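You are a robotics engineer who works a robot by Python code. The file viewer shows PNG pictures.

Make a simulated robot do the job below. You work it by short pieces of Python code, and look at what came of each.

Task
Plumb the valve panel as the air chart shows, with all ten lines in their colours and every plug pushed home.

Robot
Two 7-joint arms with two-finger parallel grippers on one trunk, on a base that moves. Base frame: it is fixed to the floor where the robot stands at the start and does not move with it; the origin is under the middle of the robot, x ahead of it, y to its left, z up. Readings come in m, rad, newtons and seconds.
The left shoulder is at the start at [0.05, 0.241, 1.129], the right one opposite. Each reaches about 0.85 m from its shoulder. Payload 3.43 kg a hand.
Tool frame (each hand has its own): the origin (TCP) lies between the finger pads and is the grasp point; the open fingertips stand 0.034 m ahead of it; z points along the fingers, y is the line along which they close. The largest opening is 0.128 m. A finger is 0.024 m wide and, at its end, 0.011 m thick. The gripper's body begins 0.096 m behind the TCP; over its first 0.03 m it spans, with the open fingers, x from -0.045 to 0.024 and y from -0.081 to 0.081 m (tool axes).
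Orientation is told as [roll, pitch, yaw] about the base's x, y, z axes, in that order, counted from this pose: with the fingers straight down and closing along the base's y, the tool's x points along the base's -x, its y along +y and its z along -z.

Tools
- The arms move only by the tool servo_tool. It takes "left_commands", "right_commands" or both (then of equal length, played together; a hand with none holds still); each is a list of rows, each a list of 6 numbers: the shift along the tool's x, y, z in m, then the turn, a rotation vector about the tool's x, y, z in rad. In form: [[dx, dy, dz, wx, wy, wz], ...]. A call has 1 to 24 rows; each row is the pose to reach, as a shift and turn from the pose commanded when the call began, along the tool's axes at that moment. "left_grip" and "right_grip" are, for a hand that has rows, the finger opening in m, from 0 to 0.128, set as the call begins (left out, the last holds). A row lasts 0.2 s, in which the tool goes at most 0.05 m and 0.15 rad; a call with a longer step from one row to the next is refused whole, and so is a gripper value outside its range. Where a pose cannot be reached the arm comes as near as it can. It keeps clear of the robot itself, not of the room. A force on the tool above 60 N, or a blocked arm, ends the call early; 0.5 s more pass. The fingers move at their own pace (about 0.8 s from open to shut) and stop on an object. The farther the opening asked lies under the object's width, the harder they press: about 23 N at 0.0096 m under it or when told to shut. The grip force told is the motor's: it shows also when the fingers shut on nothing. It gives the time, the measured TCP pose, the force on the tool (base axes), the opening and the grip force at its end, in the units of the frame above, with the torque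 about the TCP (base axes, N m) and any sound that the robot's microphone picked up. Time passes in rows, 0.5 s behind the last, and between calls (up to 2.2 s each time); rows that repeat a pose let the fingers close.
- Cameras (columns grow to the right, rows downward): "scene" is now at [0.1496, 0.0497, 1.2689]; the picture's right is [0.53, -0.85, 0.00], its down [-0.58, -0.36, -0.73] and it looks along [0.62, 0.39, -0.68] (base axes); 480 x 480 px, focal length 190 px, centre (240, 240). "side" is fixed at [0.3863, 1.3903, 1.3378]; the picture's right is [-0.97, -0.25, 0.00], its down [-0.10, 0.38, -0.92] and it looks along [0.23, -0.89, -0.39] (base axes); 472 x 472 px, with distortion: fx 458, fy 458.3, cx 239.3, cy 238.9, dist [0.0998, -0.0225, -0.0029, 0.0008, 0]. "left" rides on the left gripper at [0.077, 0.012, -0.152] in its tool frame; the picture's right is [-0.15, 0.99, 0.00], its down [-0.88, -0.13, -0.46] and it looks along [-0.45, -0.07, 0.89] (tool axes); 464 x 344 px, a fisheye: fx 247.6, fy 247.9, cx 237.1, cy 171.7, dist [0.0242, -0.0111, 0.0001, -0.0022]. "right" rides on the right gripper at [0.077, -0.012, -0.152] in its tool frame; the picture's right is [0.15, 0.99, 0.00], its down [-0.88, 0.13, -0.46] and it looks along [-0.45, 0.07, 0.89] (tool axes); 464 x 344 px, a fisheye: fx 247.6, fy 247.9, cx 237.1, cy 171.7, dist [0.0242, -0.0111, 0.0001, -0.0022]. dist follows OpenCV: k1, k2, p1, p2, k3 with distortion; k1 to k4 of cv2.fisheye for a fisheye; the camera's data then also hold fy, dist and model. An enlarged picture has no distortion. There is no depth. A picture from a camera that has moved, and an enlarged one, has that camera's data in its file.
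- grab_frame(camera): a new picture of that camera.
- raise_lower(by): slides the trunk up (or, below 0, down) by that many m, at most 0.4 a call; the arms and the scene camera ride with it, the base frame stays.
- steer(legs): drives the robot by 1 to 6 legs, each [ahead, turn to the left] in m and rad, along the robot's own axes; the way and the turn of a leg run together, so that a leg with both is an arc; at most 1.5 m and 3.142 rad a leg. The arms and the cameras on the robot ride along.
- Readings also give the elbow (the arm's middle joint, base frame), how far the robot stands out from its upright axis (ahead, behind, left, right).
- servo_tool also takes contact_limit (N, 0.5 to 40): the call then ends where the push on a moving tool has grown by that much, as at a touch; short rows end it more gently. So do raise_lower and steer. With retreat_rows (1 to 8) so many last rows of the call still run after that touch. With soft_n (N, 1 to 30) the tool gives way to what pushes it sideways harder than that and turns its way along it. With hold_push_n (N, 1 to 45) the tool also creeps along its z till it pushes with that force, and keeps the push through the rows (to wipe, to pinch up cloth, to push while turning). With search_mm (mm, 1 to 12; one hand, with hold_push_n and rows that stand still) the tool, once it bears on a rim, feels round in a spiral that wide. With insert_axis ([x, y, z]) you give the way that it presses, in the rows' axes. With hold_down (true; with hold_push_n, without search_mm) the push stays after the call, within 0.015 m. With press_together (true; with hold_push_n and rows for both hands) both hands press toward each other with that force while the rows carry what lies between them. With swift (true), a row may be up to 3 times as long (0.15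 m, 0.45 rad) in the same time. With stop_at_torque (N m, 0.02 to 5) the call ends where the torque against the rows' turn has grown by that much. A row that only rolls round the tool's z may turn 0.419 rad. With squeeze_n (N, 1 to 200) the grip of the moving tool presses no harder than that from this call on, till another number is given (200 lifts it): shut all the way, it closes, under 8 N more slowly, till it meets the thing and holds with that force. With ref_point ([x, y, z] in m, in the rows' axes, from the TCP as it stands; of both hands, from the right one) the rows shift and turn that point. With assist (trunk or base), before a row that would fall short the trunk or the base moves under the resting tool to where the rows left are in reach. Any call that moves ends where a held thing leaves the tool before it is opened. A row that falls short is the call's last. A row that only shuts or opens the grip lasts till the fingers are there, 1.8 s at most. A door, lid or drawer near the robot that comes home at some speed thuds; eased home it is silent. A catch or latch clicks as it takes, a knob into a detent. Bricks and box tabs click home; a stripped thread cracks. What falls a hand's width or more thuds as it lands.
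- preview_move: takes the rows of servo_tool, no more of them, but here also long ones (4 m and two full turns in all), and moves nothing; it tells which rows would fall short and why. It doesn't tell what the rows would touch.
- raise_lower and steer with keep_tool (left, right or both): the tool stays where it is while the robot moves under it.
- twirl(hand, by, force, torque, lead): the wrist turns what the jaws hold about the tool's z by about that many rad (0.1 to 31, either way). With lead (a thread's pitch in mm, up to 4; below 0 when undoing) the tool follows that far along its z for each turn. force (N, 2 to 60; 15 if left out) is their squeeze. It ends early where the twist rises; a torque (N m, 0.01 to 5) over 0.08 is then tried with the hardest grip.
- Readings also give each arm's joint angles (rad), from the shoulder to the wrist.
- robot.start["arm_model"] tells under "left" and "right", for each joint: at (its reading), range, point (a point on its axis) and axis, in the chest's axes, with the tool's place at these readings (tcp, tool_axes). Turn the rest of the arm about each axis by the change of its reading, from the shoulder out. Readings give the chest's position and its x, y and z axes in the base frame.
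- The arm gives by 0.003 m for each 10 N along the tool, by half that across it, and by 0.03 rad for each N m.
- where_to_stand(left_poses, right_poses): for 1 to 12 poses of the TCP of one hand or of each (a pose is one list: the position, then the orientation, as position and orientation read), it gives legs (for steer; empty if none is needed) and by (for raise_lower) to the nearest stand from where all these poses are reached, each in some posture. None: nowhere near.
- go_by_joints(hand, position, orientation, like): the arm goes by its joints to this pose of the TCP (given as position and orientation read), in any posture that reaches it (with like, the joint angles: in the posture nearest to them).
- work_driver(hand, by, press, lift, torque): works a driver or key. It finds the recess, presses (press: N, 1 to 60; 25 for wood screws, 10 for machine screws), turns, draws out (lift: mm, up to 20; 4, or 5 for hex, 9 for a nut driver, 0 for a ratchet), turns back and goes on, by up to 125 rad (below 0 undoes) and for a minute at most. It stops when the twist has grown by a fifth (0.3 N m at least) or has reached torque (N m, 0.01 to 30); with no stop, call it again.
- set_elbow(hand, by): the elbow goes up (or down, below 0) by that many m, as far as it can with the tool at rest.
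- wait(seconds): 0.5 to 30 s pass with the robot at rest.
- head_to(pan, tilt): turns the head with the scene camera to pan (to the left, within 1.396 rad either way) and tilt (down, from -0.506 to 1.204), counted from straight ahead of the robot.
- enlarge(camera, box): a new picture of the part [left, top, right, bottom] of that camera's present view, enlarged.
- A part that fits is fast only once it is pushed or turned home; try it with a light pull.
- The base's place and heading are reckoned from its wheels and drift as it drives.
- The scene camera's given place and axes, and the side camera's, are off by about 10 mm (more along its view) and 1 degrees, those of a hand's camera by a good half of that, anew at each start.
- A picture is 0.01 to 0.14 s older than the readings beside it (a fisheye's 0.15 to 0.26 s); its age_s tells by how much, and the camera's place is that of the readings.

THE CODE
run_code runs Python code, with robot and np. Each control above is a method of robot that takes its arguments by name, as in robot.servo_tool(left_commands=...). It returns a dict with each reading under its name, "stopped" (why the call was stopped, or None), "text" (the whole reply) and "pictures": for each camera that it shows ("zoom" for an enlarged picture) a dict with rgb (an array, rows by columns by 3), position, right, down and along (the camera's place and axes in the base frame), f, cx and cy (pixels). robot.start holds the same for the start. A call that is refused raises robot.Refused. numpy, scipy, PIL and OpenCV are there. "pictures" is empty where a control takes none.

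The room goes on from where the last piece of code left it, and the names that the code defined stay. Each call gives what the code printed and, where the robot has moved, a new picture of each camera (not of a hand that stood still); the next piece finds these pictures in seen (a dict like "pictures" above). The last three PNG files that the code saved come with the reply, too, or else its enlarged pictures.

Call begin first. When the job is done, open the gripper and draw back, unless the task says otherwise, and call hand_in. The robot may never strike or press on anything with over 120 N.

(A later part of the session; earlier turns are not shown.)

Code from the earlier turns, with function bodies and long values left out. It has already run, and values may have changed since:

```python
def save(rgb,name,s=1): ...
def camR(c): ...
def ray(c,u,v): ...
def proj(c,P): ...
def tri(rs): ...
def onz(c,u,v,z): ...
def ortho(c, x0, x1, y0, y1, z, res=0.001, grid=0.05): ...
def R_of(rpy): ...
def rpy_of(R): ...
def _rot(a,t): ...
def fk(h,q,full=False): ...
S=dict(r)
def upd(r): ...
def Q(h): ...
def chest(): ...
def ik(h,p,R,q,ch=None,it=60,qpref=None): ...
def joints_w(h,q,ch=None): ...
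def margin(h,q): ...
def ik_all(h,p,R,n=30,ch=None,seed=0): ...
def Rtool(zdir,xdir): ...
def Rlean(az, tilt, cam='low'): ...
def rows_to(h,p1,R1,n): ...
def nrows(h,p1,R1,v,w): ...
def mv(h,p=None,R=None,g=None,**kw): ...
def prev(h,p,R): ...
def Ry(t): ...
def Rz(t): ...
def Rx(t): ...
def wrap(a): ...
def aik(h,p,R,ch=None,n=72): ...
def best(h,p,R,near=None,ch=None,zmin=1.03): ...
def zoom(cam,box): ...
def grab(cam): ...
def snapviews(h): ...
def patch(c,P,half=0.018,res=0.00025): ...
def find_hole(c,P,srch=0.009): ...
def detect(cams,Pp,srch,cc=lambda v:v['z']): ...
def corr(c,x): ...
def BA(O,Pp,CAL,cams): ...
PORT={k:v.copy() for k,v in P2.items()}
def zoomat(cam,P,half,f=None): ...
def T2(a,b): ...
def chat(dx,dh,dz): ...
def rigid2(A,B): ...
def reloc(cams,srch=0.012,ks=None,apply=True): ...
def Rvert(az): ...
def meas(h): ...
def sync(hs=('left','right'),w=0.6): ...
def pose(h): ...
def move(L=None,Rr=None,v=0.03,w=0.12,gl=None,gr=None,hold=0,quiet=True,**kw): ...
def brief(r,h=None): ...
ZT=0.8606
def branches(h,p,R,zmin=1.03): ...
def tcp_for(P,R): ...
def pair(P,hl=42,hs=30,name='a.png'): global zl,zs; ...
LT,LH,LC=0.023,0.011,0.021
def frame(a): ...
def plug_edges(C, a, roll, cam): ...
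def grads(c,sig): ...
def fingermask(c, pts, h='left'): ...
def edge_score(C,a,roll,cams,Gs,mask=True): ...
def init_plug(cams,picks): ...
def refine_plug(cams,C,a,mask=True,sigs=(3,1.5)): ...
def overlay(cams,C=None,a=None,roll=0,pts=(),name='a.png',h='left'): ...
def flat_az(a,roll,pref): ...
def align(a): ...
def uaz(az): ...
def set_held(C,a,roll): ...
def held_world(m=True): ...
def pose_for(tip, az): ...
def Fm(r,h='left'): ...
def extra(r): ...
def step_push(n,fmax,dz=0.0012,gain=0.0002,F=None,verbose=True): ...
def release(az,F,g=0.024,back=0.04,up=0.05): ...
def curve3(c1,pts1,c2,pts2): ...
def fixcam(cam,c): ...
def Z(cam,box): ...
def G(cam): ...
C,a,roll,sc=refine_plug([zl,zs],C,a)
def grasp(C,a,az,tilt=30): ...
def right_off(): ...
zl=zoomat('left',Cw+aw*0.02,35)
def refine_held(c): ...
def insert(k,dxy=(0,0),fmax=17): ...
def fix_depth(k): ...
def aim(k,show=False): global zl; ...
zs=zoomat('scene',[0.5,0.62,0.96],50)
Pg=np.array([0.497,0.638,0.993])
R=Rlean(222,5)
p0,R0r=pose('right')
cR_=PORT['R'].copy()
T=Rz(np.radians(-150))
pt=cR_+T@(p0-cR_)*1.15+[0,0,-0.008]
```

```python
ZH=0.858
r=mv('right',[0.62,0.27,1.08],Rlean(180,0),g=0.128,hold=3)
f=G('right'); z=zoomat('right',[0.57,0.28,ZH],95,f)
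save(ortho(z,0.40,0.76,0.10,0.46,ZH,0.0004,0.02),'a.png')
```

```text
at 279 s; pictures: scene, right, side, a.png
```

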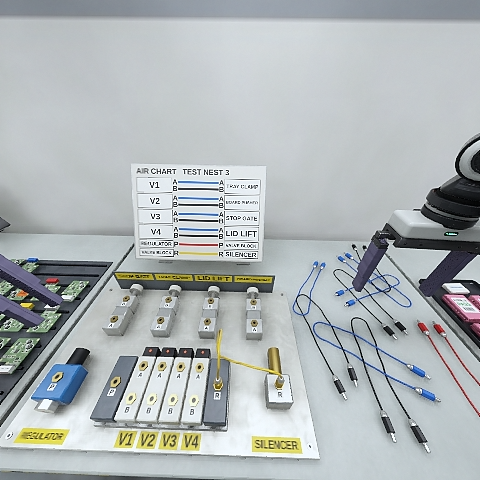

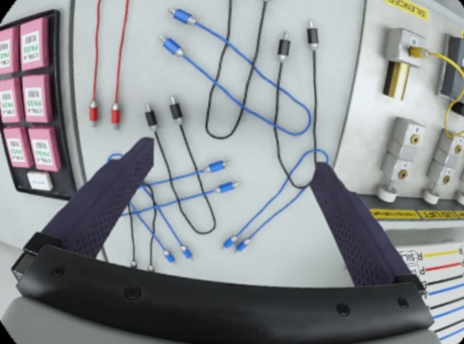

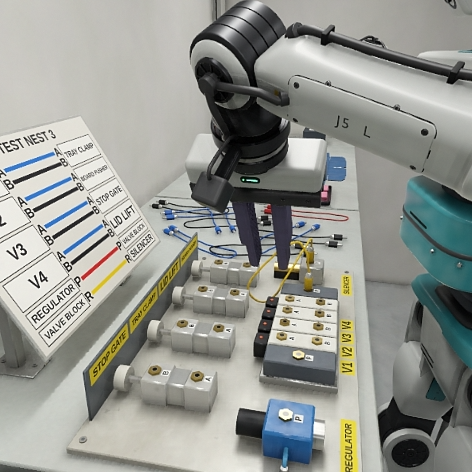

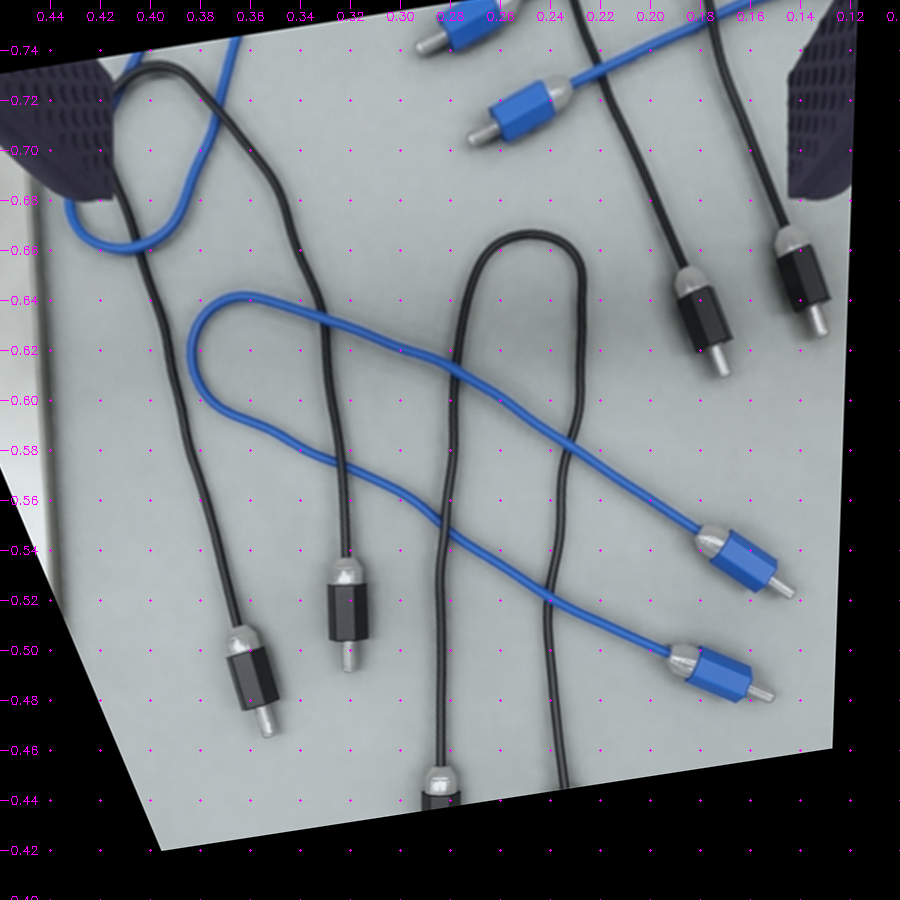

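```python
def pick_hover(xy,az,tilt=0,g=0.016):
    R=Rlean(az,tilt); tip=np.array([*xy,ZT+0.012*np.sin(np.radians(tilt))])
    r=mv('right',tip-R[:,2]*0.034+[0,0,0.07],R,g=g)
    r=mv('right',tip-R[:,2]*0.034+[0,0,0.012],R,v=0.015,hold=2); print(Q('right'))
    z=Z('right',[177,90,297,210]); save(z['rgb'],'a.png'); return z
def pick_close():
    p,R=pose('right')
    r=mv('right',p-[0,0,0.02],R,v=0.003,contact_limit=3)
    p,R=pose('right'); r=mv('right',p+[0,0,0.0003],R,hold=1)
    r=mv('right',g=0.0,hold=4); brief(r,'right')
    r=mv('right',p+[0,0,0.05],R,v=0.012); brief(r,'right')
    return r
z=pick_hover((0.622,0.303),249)
```

```text
[ 1.799  1.206 -2.136  1.948  1.513 -1.215 -0.222]
at 283 s; pictures: scene, right, side, a.png
```

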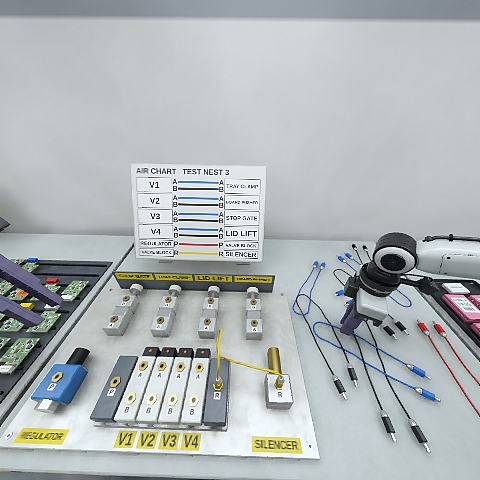

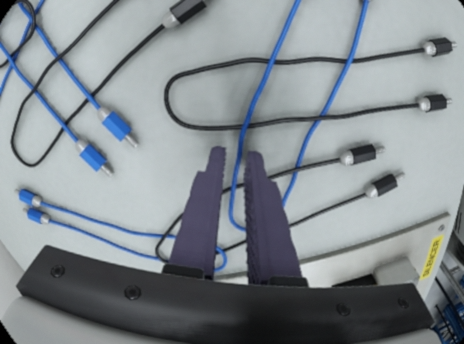

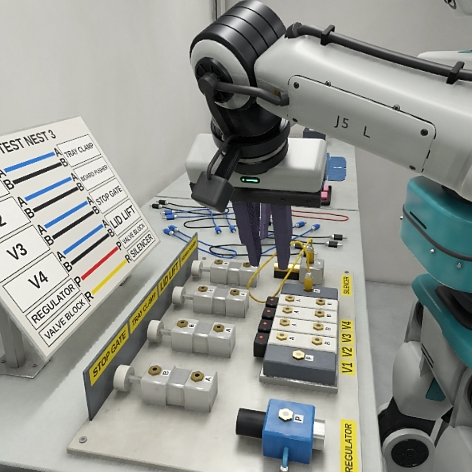

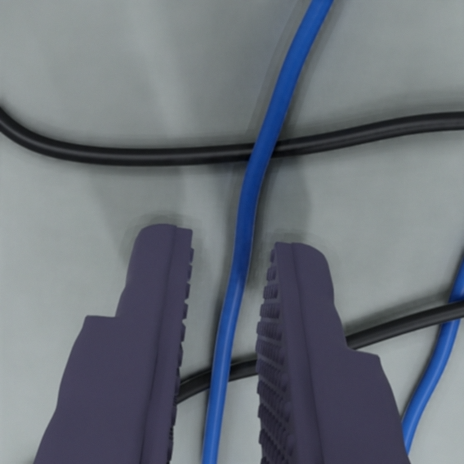

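```python
r=pick_close()
ims=[]
for p,tl in (([0.65,0.36,1.05],10),([0.66,0.40,1.17],25),([0.66,0.41,1.29],35)):
    r=mv('right',p,Rlean(249,tl),v=0.012); brief(r,'right')
    ims.append(Z('scene',[260,220,460,450]))
overlay(ims,h=None)
```

```text
r p[0.6221 0.3003 0.8957] F[-0.1, 0.3, 0.4] w0.0158 g0.2 STOP:stopped in row 7 (right hand): the force on the tool changed by as much as was asked; the commanded pose now lies on the row's line, as far along as the tool got ["stopped in row 7 (right hand): the force on the tool changed by as much as was asked; the commanded pose now lies on the row's line, as far along as the tool got"]
  err {'right': array([ 0.0001, -0.0027,  0.0091,  0.0042])}
r p[0.6215 0.3002 0.8972] F[0.6, 0.2, -0.8] w0.0035 g22.8  ['right_mean force: [0.07, -0.1, 0.0]']
r p[0.6229 0.2999 0.9463] F[0.2, 0.6, 0.0] w0.0035 g23.1  
r p[0.6503 0.3607 1.0515] F[-0.5, -0.8, 0.0] w0.0035 g23.1  
r p[0.6603 0.3996 1.1704] F[-0.5, 0.0, -0.6] w0.0035 g22.7  
r p[0.6599 0.4097 1.2903] F[-0.3, -0.2, 0.3] w0.0035 g23.5
at 298 s; pictures: scene, right, side, a.png
```

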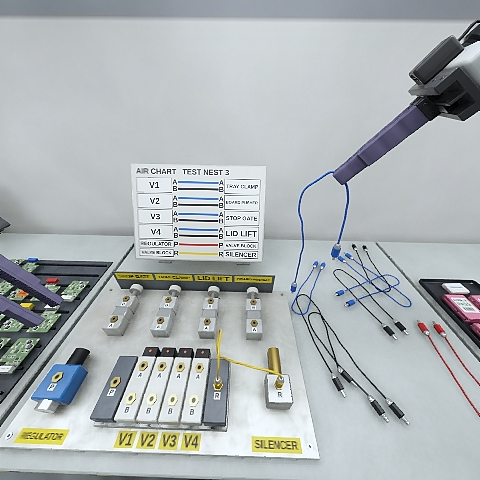

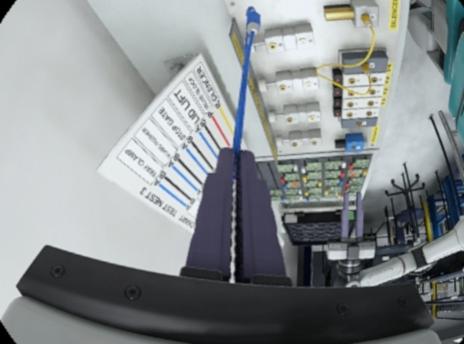

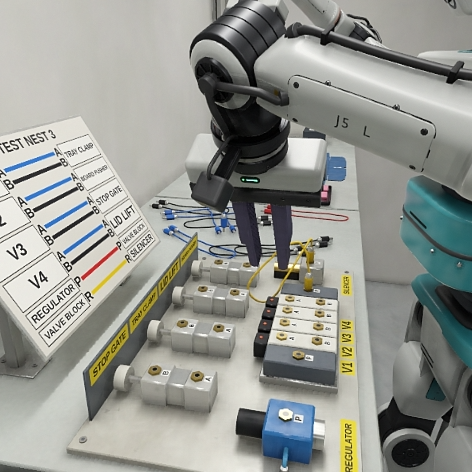

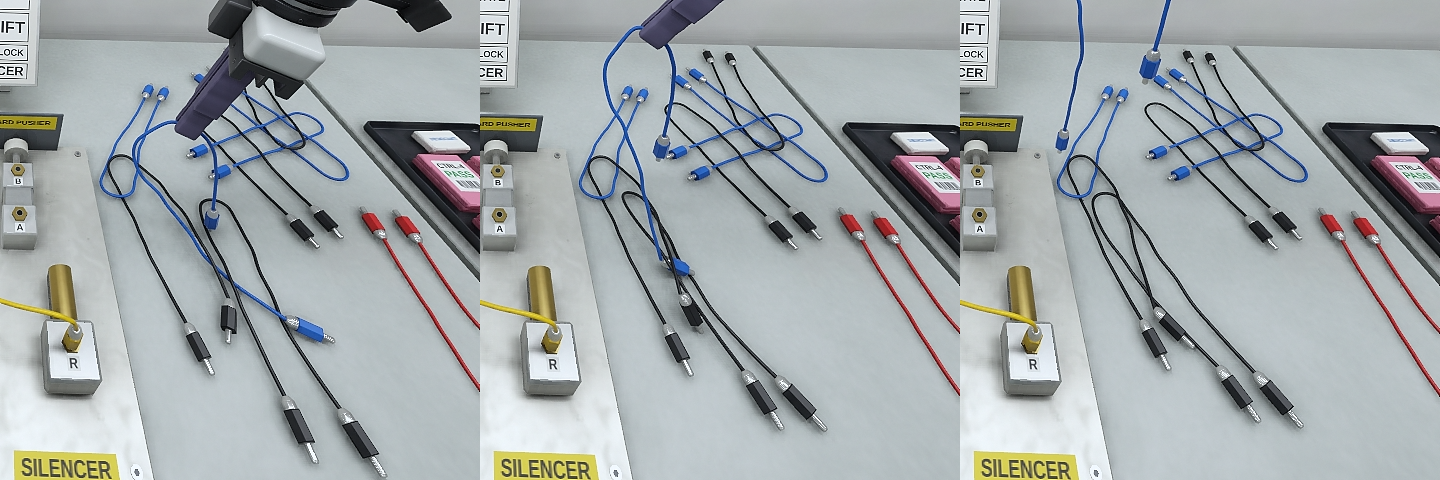

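```python
def look_for(P,az=90,g=0.09,hl=75,hs=55):
    R=Rlean(az,30)
    r=mv('left',tcp_for(np.array(P)+uaz(az)*0.065+[0,0,0.04],R),R,g=g,hold=2)
    upd(robot.wait(seconds=1.0))
    pair(P,hl,hs)
r=mv('right',[0.64,0.42,1.39],Rlean(249,40),v=0.015)
r=mv('right',[0.56,0.54,1.39],Rlean(249,40),v=0.01); print(Q('right'))
upd(robot.wait(seconds=1.5))
look_for([0.585,0.61,1.04])
```

```text
[ 2.468  0.824 -1.539  1.73   2.243 -1.405  0.168]
at 310 s; pictures: scene, right, left, side, a.png
```

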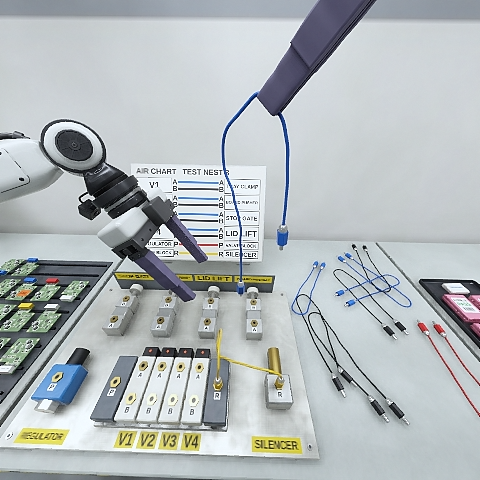

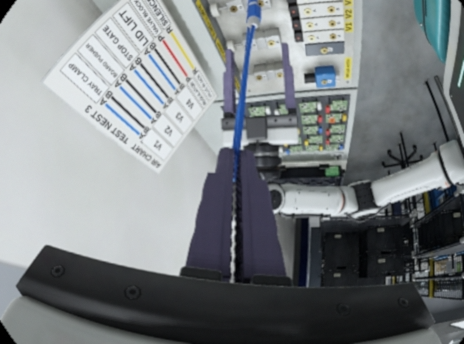

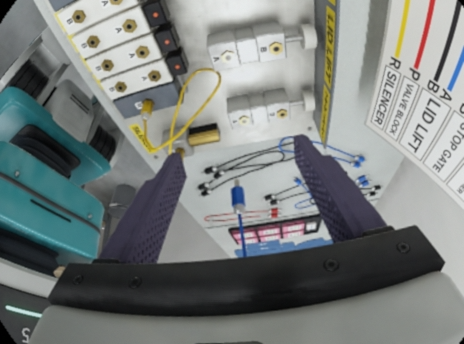

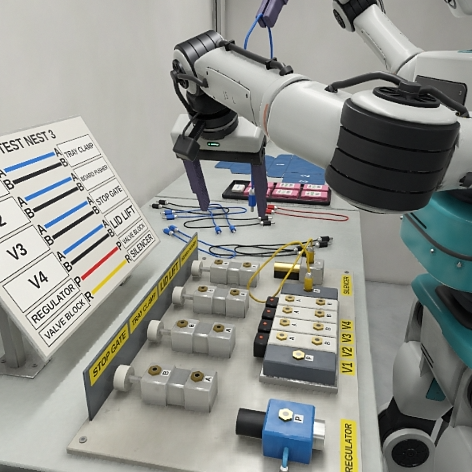

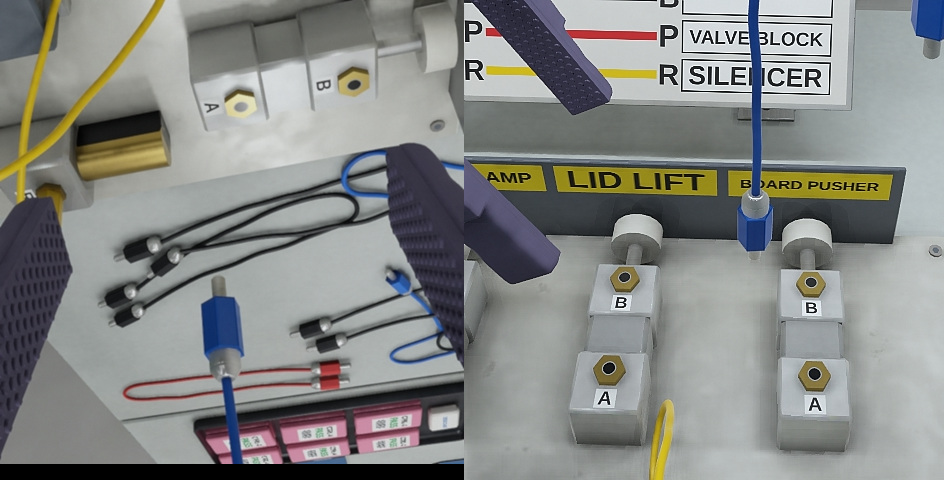

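```python
def take(pk,pref=90,tilt=30,g=0.034,cams=None,close=True):
    global C,a,roll,azg
    cams=cams or [zl,zs]
    pk=[pk[0],tuple((u-464,v) for u,v in pk[1])]
    C,a,L=init_plug(cams,pk); C1,a,roll,sc=refine_plug(cams,C,a); print('L %.4f'%L,C1,(C1-C)*1000,a,'sc %.1f'%sc); C=C1
    azg=flat_az(a,roll,pref); Rg=align(a)@Rlean(azg,tilt); print('az',azg)
    r=mv('left',tcp_for(C+uaz(azg)*0.06+[0,0,0.01],Rg),Rg,g=g+0.01,v=0.015,w=0.1)
    r=mv('left',tcp_for(C+uaz(azg)*0.028,Rg),Rg,v=0.012,hold=2); upd(robot.wait(seconds=0.5))
    pair(C); C1,a,roll,sc=refine_plug([zl,zs],C,a); az2=flat_az(a,roll,azg); print(C1,(C1-C)*1000,a,'sc %.1f'%sc,'az',az2); 
    overlay([zl,zs],C1,a,roll)
    if sc<8 or np.linalg.norm(C1-C)>0.004 or not close: C=C1; print('not closed'); return False
    C=C1; azg=az2; finish_take(tilt,g); return True
def finish_take(tilt=30,g=0.034):
    mv('left',g=g); grasp(C,a,azg,tilt)
    Cw,aw=held_world(); pair(Cw,name='b.png'); Cw,aw,rl,x=refine_held(zl); print('in-hand',x); overlay([zl,zs],Cw,aw,rl,name='b.png',h=None)
take((((218,280),(227,375)),((754,256),(756,195))),pref=90)
```

```text
L 0.0421 [0.5762 0.5849 1.0666] [-0.0094  0.0047  1.1017] [-0.0094  0.0248 -0.9996] sc 11.1
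az 97.1569116442507
[0.5756 0.5852 1.0669] [-0.6884  0.37    0.3768] [-0.0106  0.0165 -0.9998] sc 10.5 az 96.70338818854665
grip 0.0124 23.2 [ 0.08  0.03 -0.04]
{'C': array([-0.0019,  0.    ,  0.0301]), 'a': array([0.4984, 0.001 , 0.867 ])}
in-hand [ 0.2838 -0.3127  0.2681]
at 317 s; pictures: scene, left, side, a.png, b.png
```

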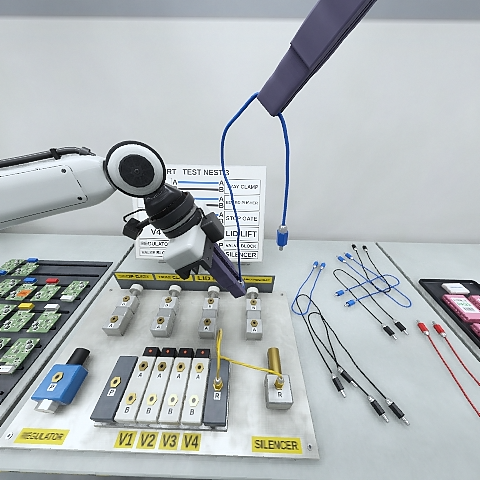

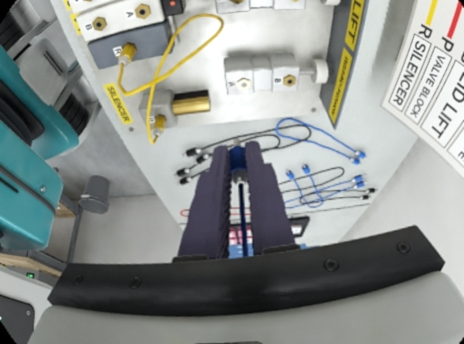

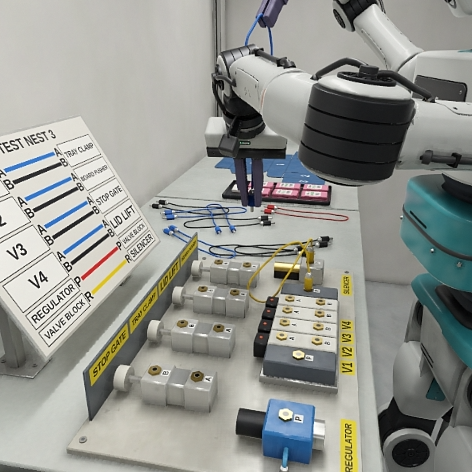

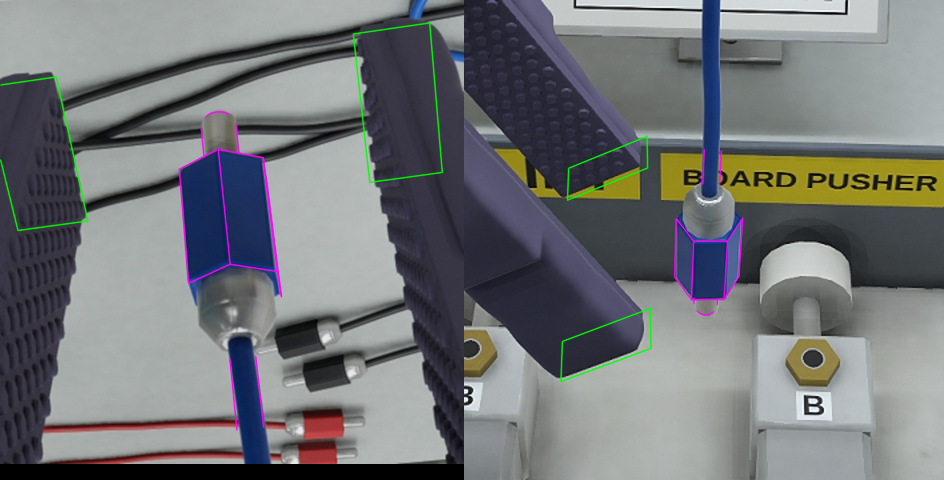

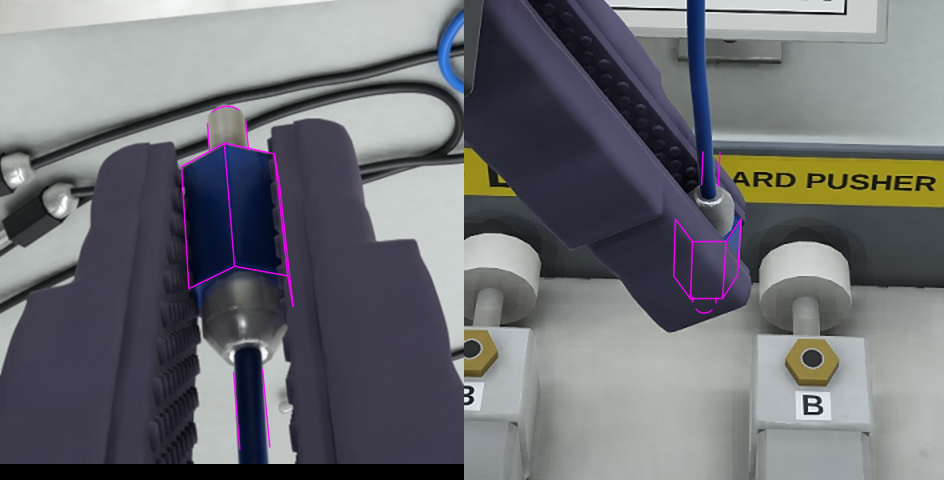

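```python
def carry(k,azi,pR=None,hs=(0.09,0.010),off=(0,0,0)):
    for hh in hs:
        pL=pose_for(PORT[k]+[0,0,hh]+np.array(off),azi)
        Rr=None if pR is None else (np.array(pR[0])+[0,0,hh-hs[-1]],pR[1])
        a_={'left_commands':rows_to('left',*pL,8)}
        if Rr is not None: a_['right_commands']=rows_to('right',*Rr,8)
        t=robot.preview_move(**a_)['text']
        if 'every row is in reach' not in t: print(t); return False
        r=move(L=pL,Rr=Rr,v=0.014,w=0.08,hold=2 if hh==hs[-1] else 0)
        if r['stopped'] or r['short']: return False
    upd(robot.wait(seconds=0.5)); brief(r); return True
k='V4A'; azi=85
if carry(k,azi,([0.54,0.60,1.22],Rlean(255,40))):
    d,okh=aim(k,True)
```

```text
l p[0.4854 0.6813 0.9728] F[0.7, -0.6, 0.2] w0.0124 g23.5 | r p[0.5404 0.6025 1.2199] F[0.6, 1.2, -0.1] w0.0034 g22.9  ['left_mean force: [0.21, 0.09, -0.49]', 'right_mean force: [0.15, 0.34, -0.25]']
aim V4A fit [ 0.9 -0.1 -1. ] hole-map [ 0.4 -0.8  0. ] hole-tip [  0.2  -1.7 -11.5]
at 322 s; pictures: scene, right, left, side, a.png
```

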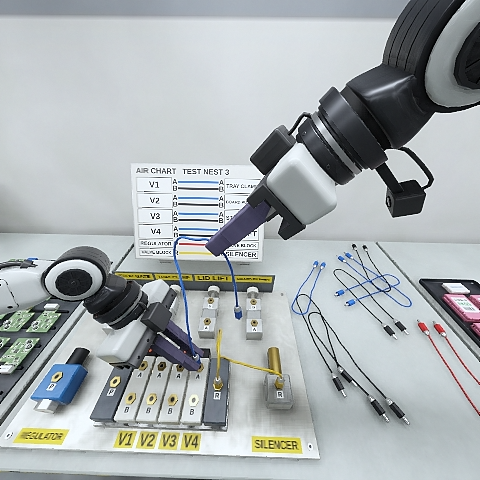

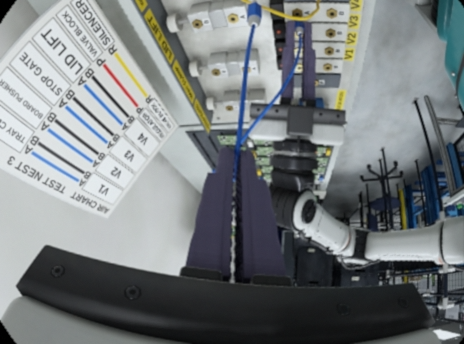

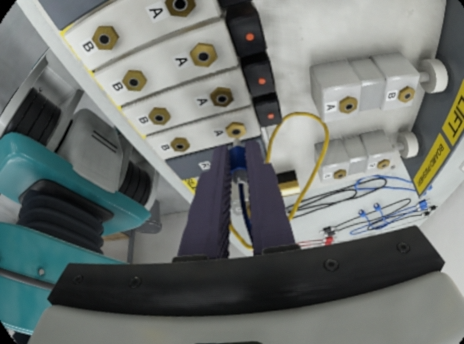

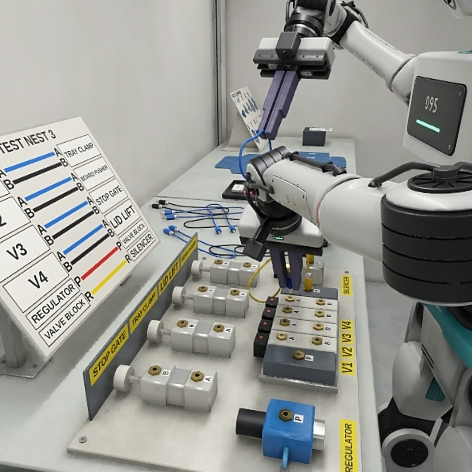

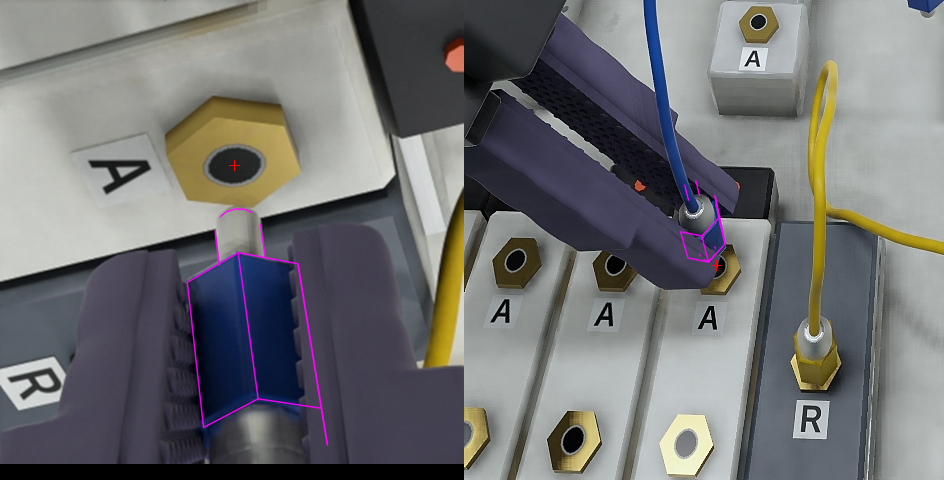

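```python
def insert(k,dxy,azi,bias=0.001,tries=3):
    dxy=np.array(dxy)+uaz(azi)[:2]*bias
    for t in range(tries):
        pc,Rc=pose('left'); Cw,aw=held_world(); h0=(Cw+aw*LT)[2]-PORT[k][2]
        r=mv('left',pc+[dxy[0],dxy[1],0],Rc)
        if h0>0.004: r=mv('left',pc+[dxy[0],dxy[1],-(h0-0.004)],Rc,v=0.003)
        F=np.zeros(3); snap=False; z0=PORT[k][2]; tr=[]; rim=False
        for i in range(32):
            F,log=step_push(1,99,dz=0.0015,F=F,verbose=False)
            if not log: return False,F
            z,_,ex=log[0]; d=(z0-z)*1000; tr.append('%.1f:%s%s'%(d,','.join(str(int(round(f))) for f in F),'*'+str(ex) if ex else ''))
            snap|=any('snap' in e for e in ex)
            if d<1.5 and F[2]>4.5: rim=True; break
            if F[2]>(15 if snap else 20): break
        print(' '.join(tr))
        if not rim: break
        print('on the rim')
        if d<-6 or t==tries-1: return False,F
        fix_depth(k); pc,Rc=pose('left'); r=mv('left',pc+[0,0,0.011],Rc,v=0.005,hold=2)
        dxy,okh=aim(k)
        if not okh: return False,np.zeros(3)
    Cw,aw=held_world(); print('snap',snap,'tip-port',np.round((Cw+aw*LT-PORT[k])*1000,1))
    return snap,F
ok,F=insert(k,d,azi)
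z1=zoomat('left',PORT[k]+[0,0,0.008],30)
if ok:
    release(azi,F); z2=zoomat('left',PORT[k]+[0,0,0.012],30); overlay([z1,z2],h=None)
else: overlay([z1],h=None)
```

```text
-3.2:0,0,0 -1.9:0,0,0 0.3:0,1,1 0.8:0,0,1 2.1:-2,1,3 3.8:-1,0,4 4.7:-1,0,3 4.9:-1,0,5 6.3:-1,1,7 6.5:0,2,7 6.6:-1,2,10 7.1:-1,1,12 10.1:0,-1,10 10.9:0,-2,10*['heard: snap'] 12.5:0,0,12 12.5:-1,1,16
snap True tip-port [  0.   -0.4 -12.5]
release at [ 1.07 -1.29  3.05]
at 339 s; pictures: scene, left, side, a.png
```

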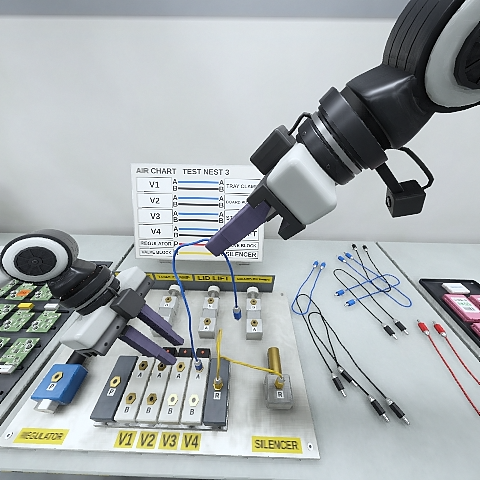

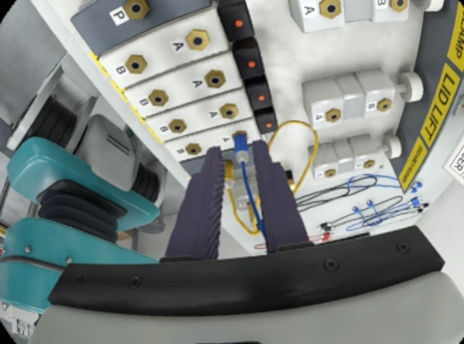

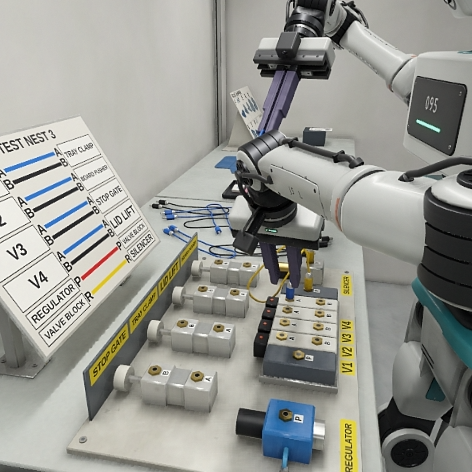

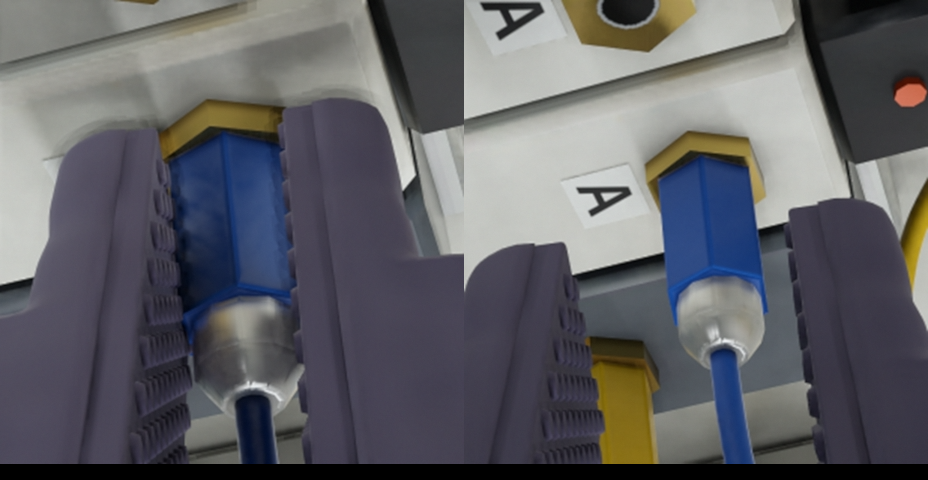

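```python
r=mv('left',[0.50,0.80,1.08],Rlean(85,30),v=0.02)
r=mv('right',[0.61,0.66,1.225],Rlean(255,40),v=0.012,quiet=False)
r=mv('left',[0.61,0.80,1.09],Rlean(85,30),v=0.02)
look_for([0.606,0.655,1.04],az=80,g=0.06)
```

```text
r p[0.6101 0.6605 1.2253] F[-0.4, 0.3, -0.5] w0.0034 g22.9  
  err {'right': array([0.0001, 0.0005, 0.0003, 0.0042])}
at 346 s; pictures: scene, right, left, side, a.png
```

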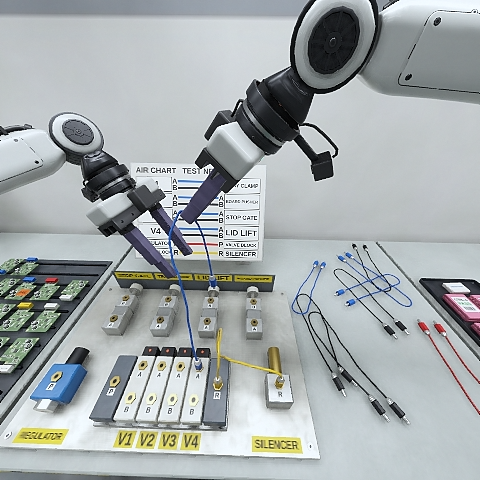

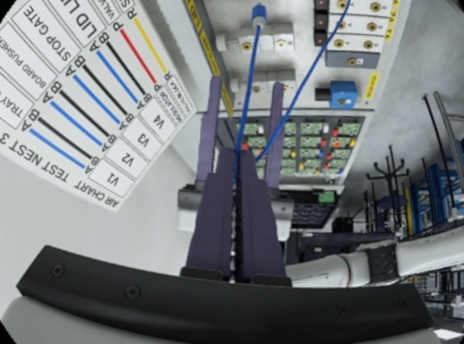

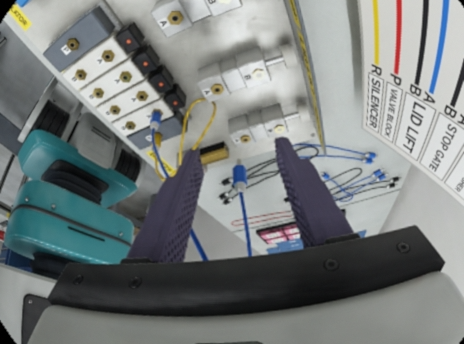

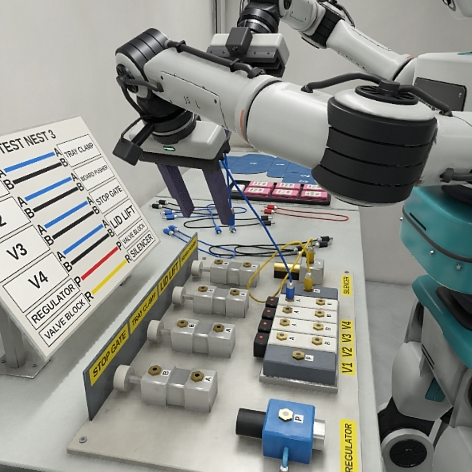

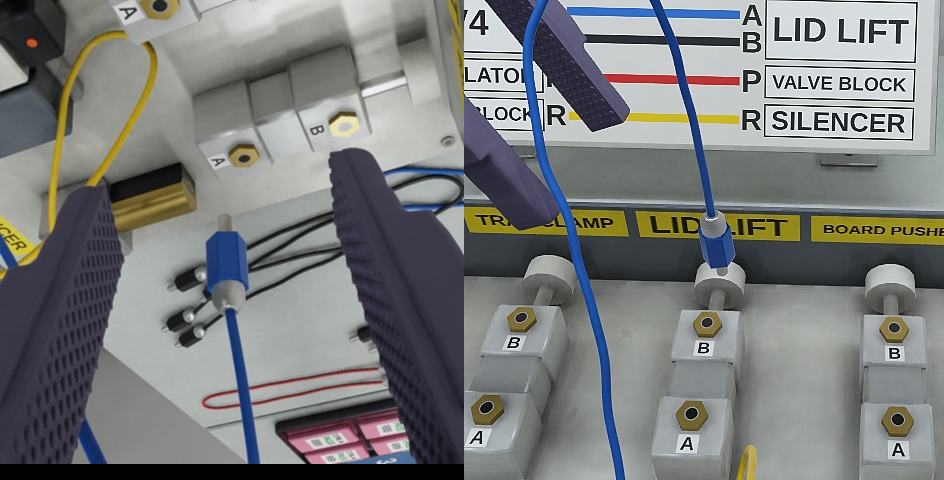

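```python
GP=np.array([0,0,0.031])
take((((225,217),(232,309)),((722,272),(711,216))),pref=75,tilt=42)
brief(S)
```

```text
L 0.0431 [0.6011 0.647  1.0485] [-0.3406 -0.2187  1.4418] [ 0.0005 -0.0515 -0.9987] sc 10.8
az 98.33149798888599
[0.6007 0.647  1.0471] [-0.4377 -0.06   -1.3974] [ 0.0199 -0.0496 -0.9986] sc 10.6 az 98.35610646643647
grip 0.0129 22.4 [ 0.01  0.13 -0.08]
{'C': array([-0.0006,  0.    ,  0.0294]), 'a': array([0.6684, 0.0013, 0.7438])}
in-hand [ 0.8356 -0.177  -0.8157]
l p[0.5993 0.6682 1.0675] F[-0.1, 0.9, 0.4] w0.0129 g22.4 | r p[0.609  0.6584 1.226 ] F[0.2, -0.7, 0.1] w0.0034 g22.8  ['left_mean force: [0.01, 0.13, -0.08]', 'right_mean force: [0.0, 0.01, -0.1]']
at 354 s; pictures: scene, left, side, a.png, b.png
```

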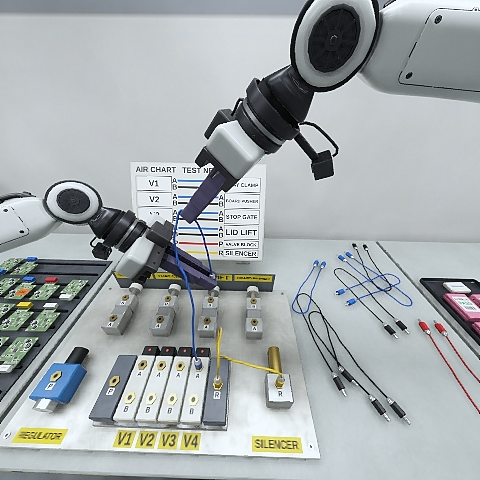

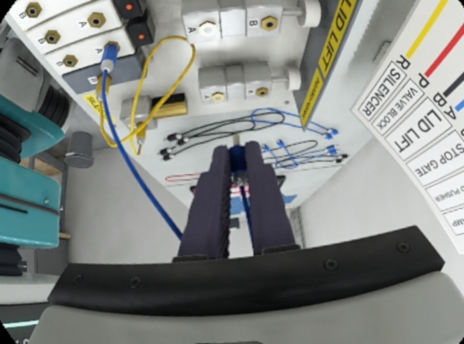

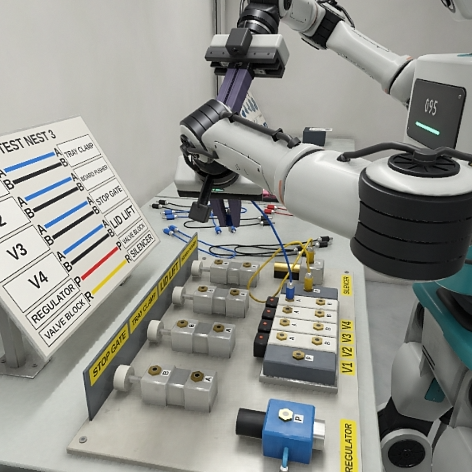

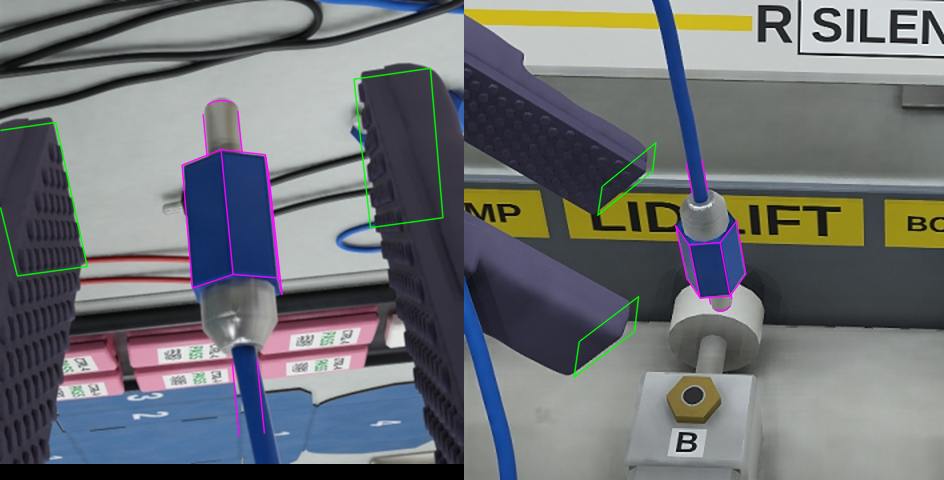

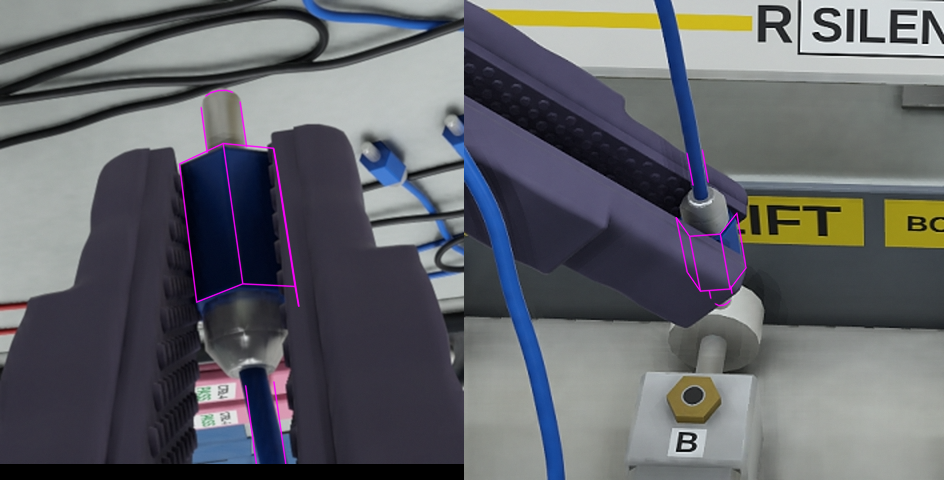

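```python
k='lidA'; azi=85
if carry(k,azi,([0.60,0.635,1.10],Rlean(300,40)),hs=(0.07,0.010)):
    d,okh=aim(k,True)
print(Q('right'))
```

```text
l p[0.5883 0.6894 0.9677] F[0.0, 0.7, 0.2] w0.0129 g23.4 | r p[0.6002 0.634  1.1018] F[0.0, 0.4, 1.1] w0.0035 g23.9  ['left_mean force: [0.1, 0.0, -0.02]', 'right_mean force: [-0.15, 0.07, -0.14]']
aim lidA fit [ 1.  -0.3 -0.8] hole-map [ 0.8 -1.5  0. ] hole-tip [-0.1 -0.7 -9.9]
[ 1.695  0.618 -1.581  1.574  2.236 -1.203 -0.979]
at 359 s; pictures: scene, right, left, side, a.png
```

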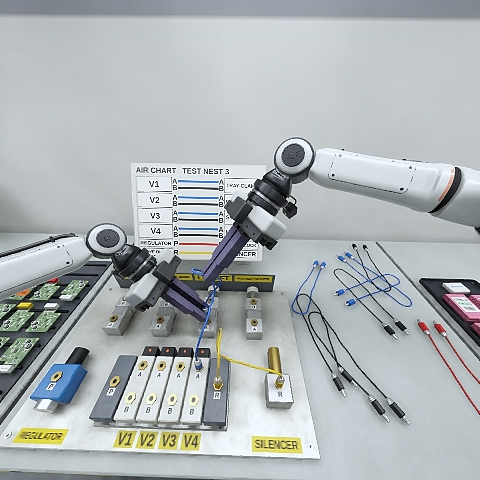

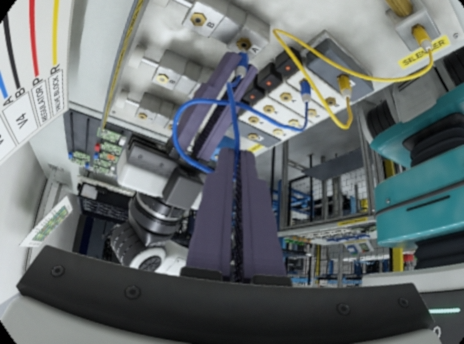

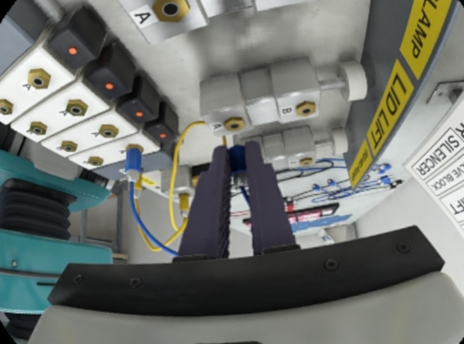

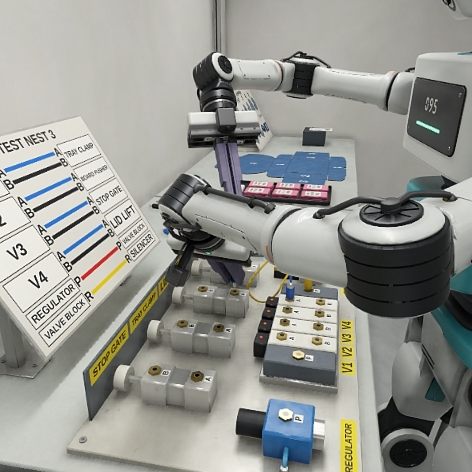

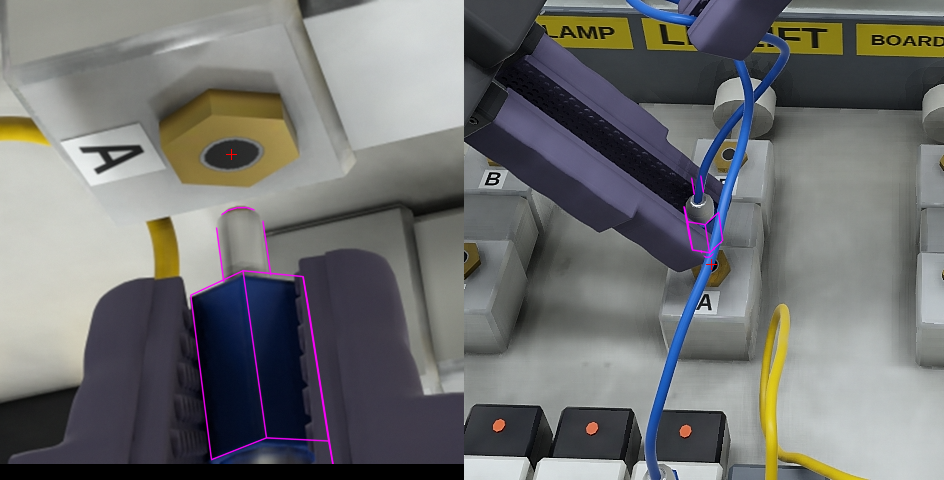

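```python
def do_insert(k,d,azi,back=0.04,up=0.05):
    global F,ok
    ok,F=insert(k,d,azi)
    z1=zoomat('left',PORT[k]+[0,0,0.008],30)
    if ok:
        release(azi,F,back=back,up=up); z2=zoomat('left',PORT[k]+[0,0,0.012],30); overlay([z1,z2],h=None); DONE.append(k)
    else: overlay([z1],h=None)
    return ok
DONE=['silR','R','V4A']
if do_insert(k,d,azi,back=0.05,up=0.035):
    r=mv('left',[0.55,0.87,1.10],Rlean(90,30),v=0.02)
```

```text
-2.8:0,0,0 -2.0:0,0,0 -2.0:0,0,0 0.7:0,0,0 2.4:-1,-2,2 2.0:-2,-2,3 2.3:-1,-1,3 4.5:-1,1,4 5.5:0,0,3 5.9:-1,0,5 6.9:-2,0,7 7.3:-1,0,8 6.8:0,1,9 7.2:-1,1,11 8.6:-1,0,13 10.8:-1,0,12 10.8:0,1,16 10.7:1,0,17 10.8:0,1,20
snap False tip-port [ -0.4  -0.9 -10.8]
at 374 s; pictures: scene, left, side, a.png
```

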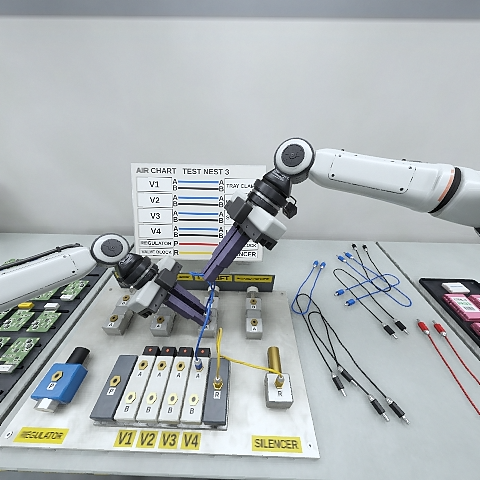

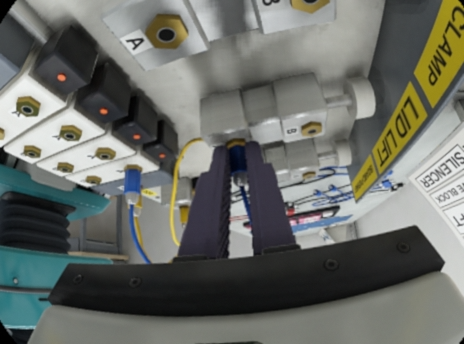

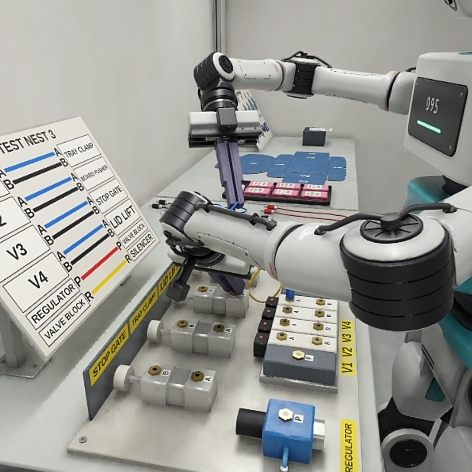

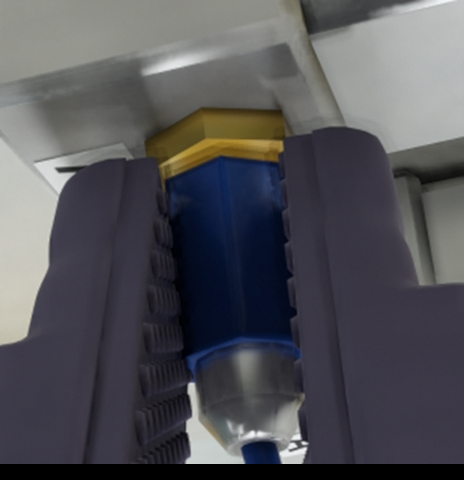

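```python
def unload(F):
    for i in range(6):
        if F[2]<4: break
        F,_=step_push(1,99,dz=-max(0.001,(F[2]-2.5)*0.00045),F=F,verbose=False)
    return F
def push_home(k,fmax=19):
    F=np.zeros(3); snap=False; tr=[]
    for i in range(20):
        F,log=step_push(1,99,dz=0.0015,F=F,verbose=False)
        if not log: break
        z,_,ex=log[0]; tr.append('%.1f:%s%s'%((PORT[k][2]-z)*1000,','.join(str(int(round(f))) for f in F),'*'+str(ex) if ex else ''))
        snap|=any('snap' in e for e in ex)
        if F[2]>(15 if snap else fmax): break
    print(' '.join(tr)); return snap,F
def regrip_push(k,F,up=0.004):
    F=unload(F); r=mv('left',g=0.02,hold=3); Cw,aw=held_world(); sync(['left'],0.5)
    pc,Rc=pose('left'); r=mv('left',pc+[0,0,up],Rc,hold=2)
    r=mv('left',g=0.0,hold=4); print(r['left_gripper_width']); set_held(Cw,aw,0)
    return push_home(k)
ok,F=regrip_push(k,F)
z1=zoomat('left',PORT[k]+[0,0,0.008],30); overlay([z1],h=None)
```

```text
0.0129
12.0:2,-1,2 12.0:0,1,6 12.1:1,0,8 12.2:-1,-1,10*['heard: snap'] 12.7:0,-1,11 12.9:-1,-2,13 12.9:0,1,14 12.9:-1,0,17
at 386 s; pictures: scene, side, a.png
```

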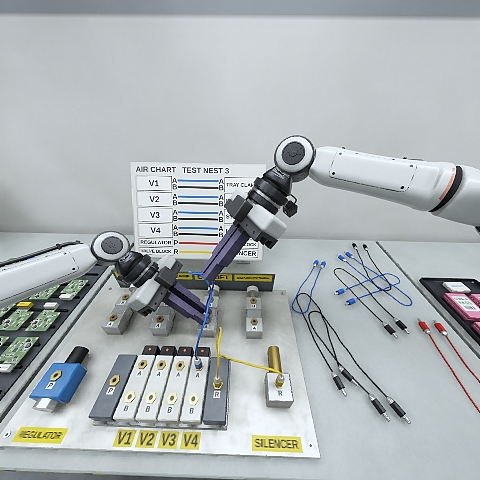

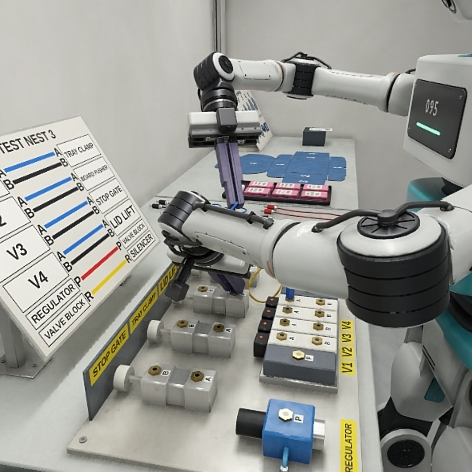

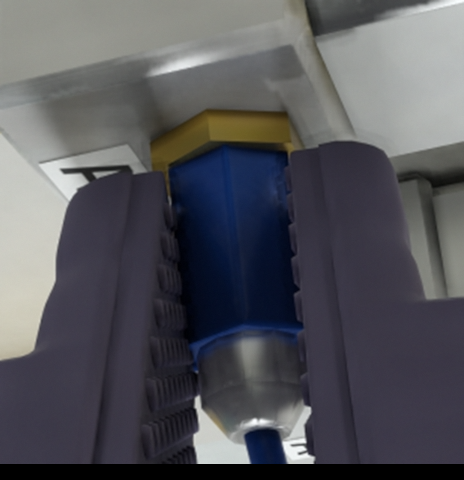

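```python
DONE.append('lidA')
def GPt(t):
    t=np.radians(t); return np.array([0.001,0,0.034-(0.008-0.011*np.sin(t))/np.cos(t)])
release(azi,F,back=0.05,up=0.035); z2=zoomat('left',PORT[k]+[0,0,0.012],30)
r=mv('left',[0.55,0.87,1.10],Rlean(90,30),v=0.02)
def tips(h='right'): p,R=pose(h); return p+R[:,2]*0.034
def mvtip(P,R,**kw): return mv('right',np.array(P)-R[:,2]*0.034,R,**kw)
r=mvtip([0.57,0.60,1.03],Rlean(330,25),v=0.012,quiet=False); print(Q('right'))
overlay([z2,Z('scene',[150,260,300,410]),Z('side',[190,200,340,350])],h=None)
```

```text
release at [2.26 0.11 3.5 ]
r p[0.5817 0.5923 1.0616] F[-0.2, 0.2, 1.0] w0.0035 g23.3  
  err {'right': array([-0.0007, -0.0005,  0.0008,  0.0047])}
[ 1.696  0.508 -1.606  1.525  2.105 -1.504 -1.358]
at 395 s; pictures: scene, right, left, side, a.png
```

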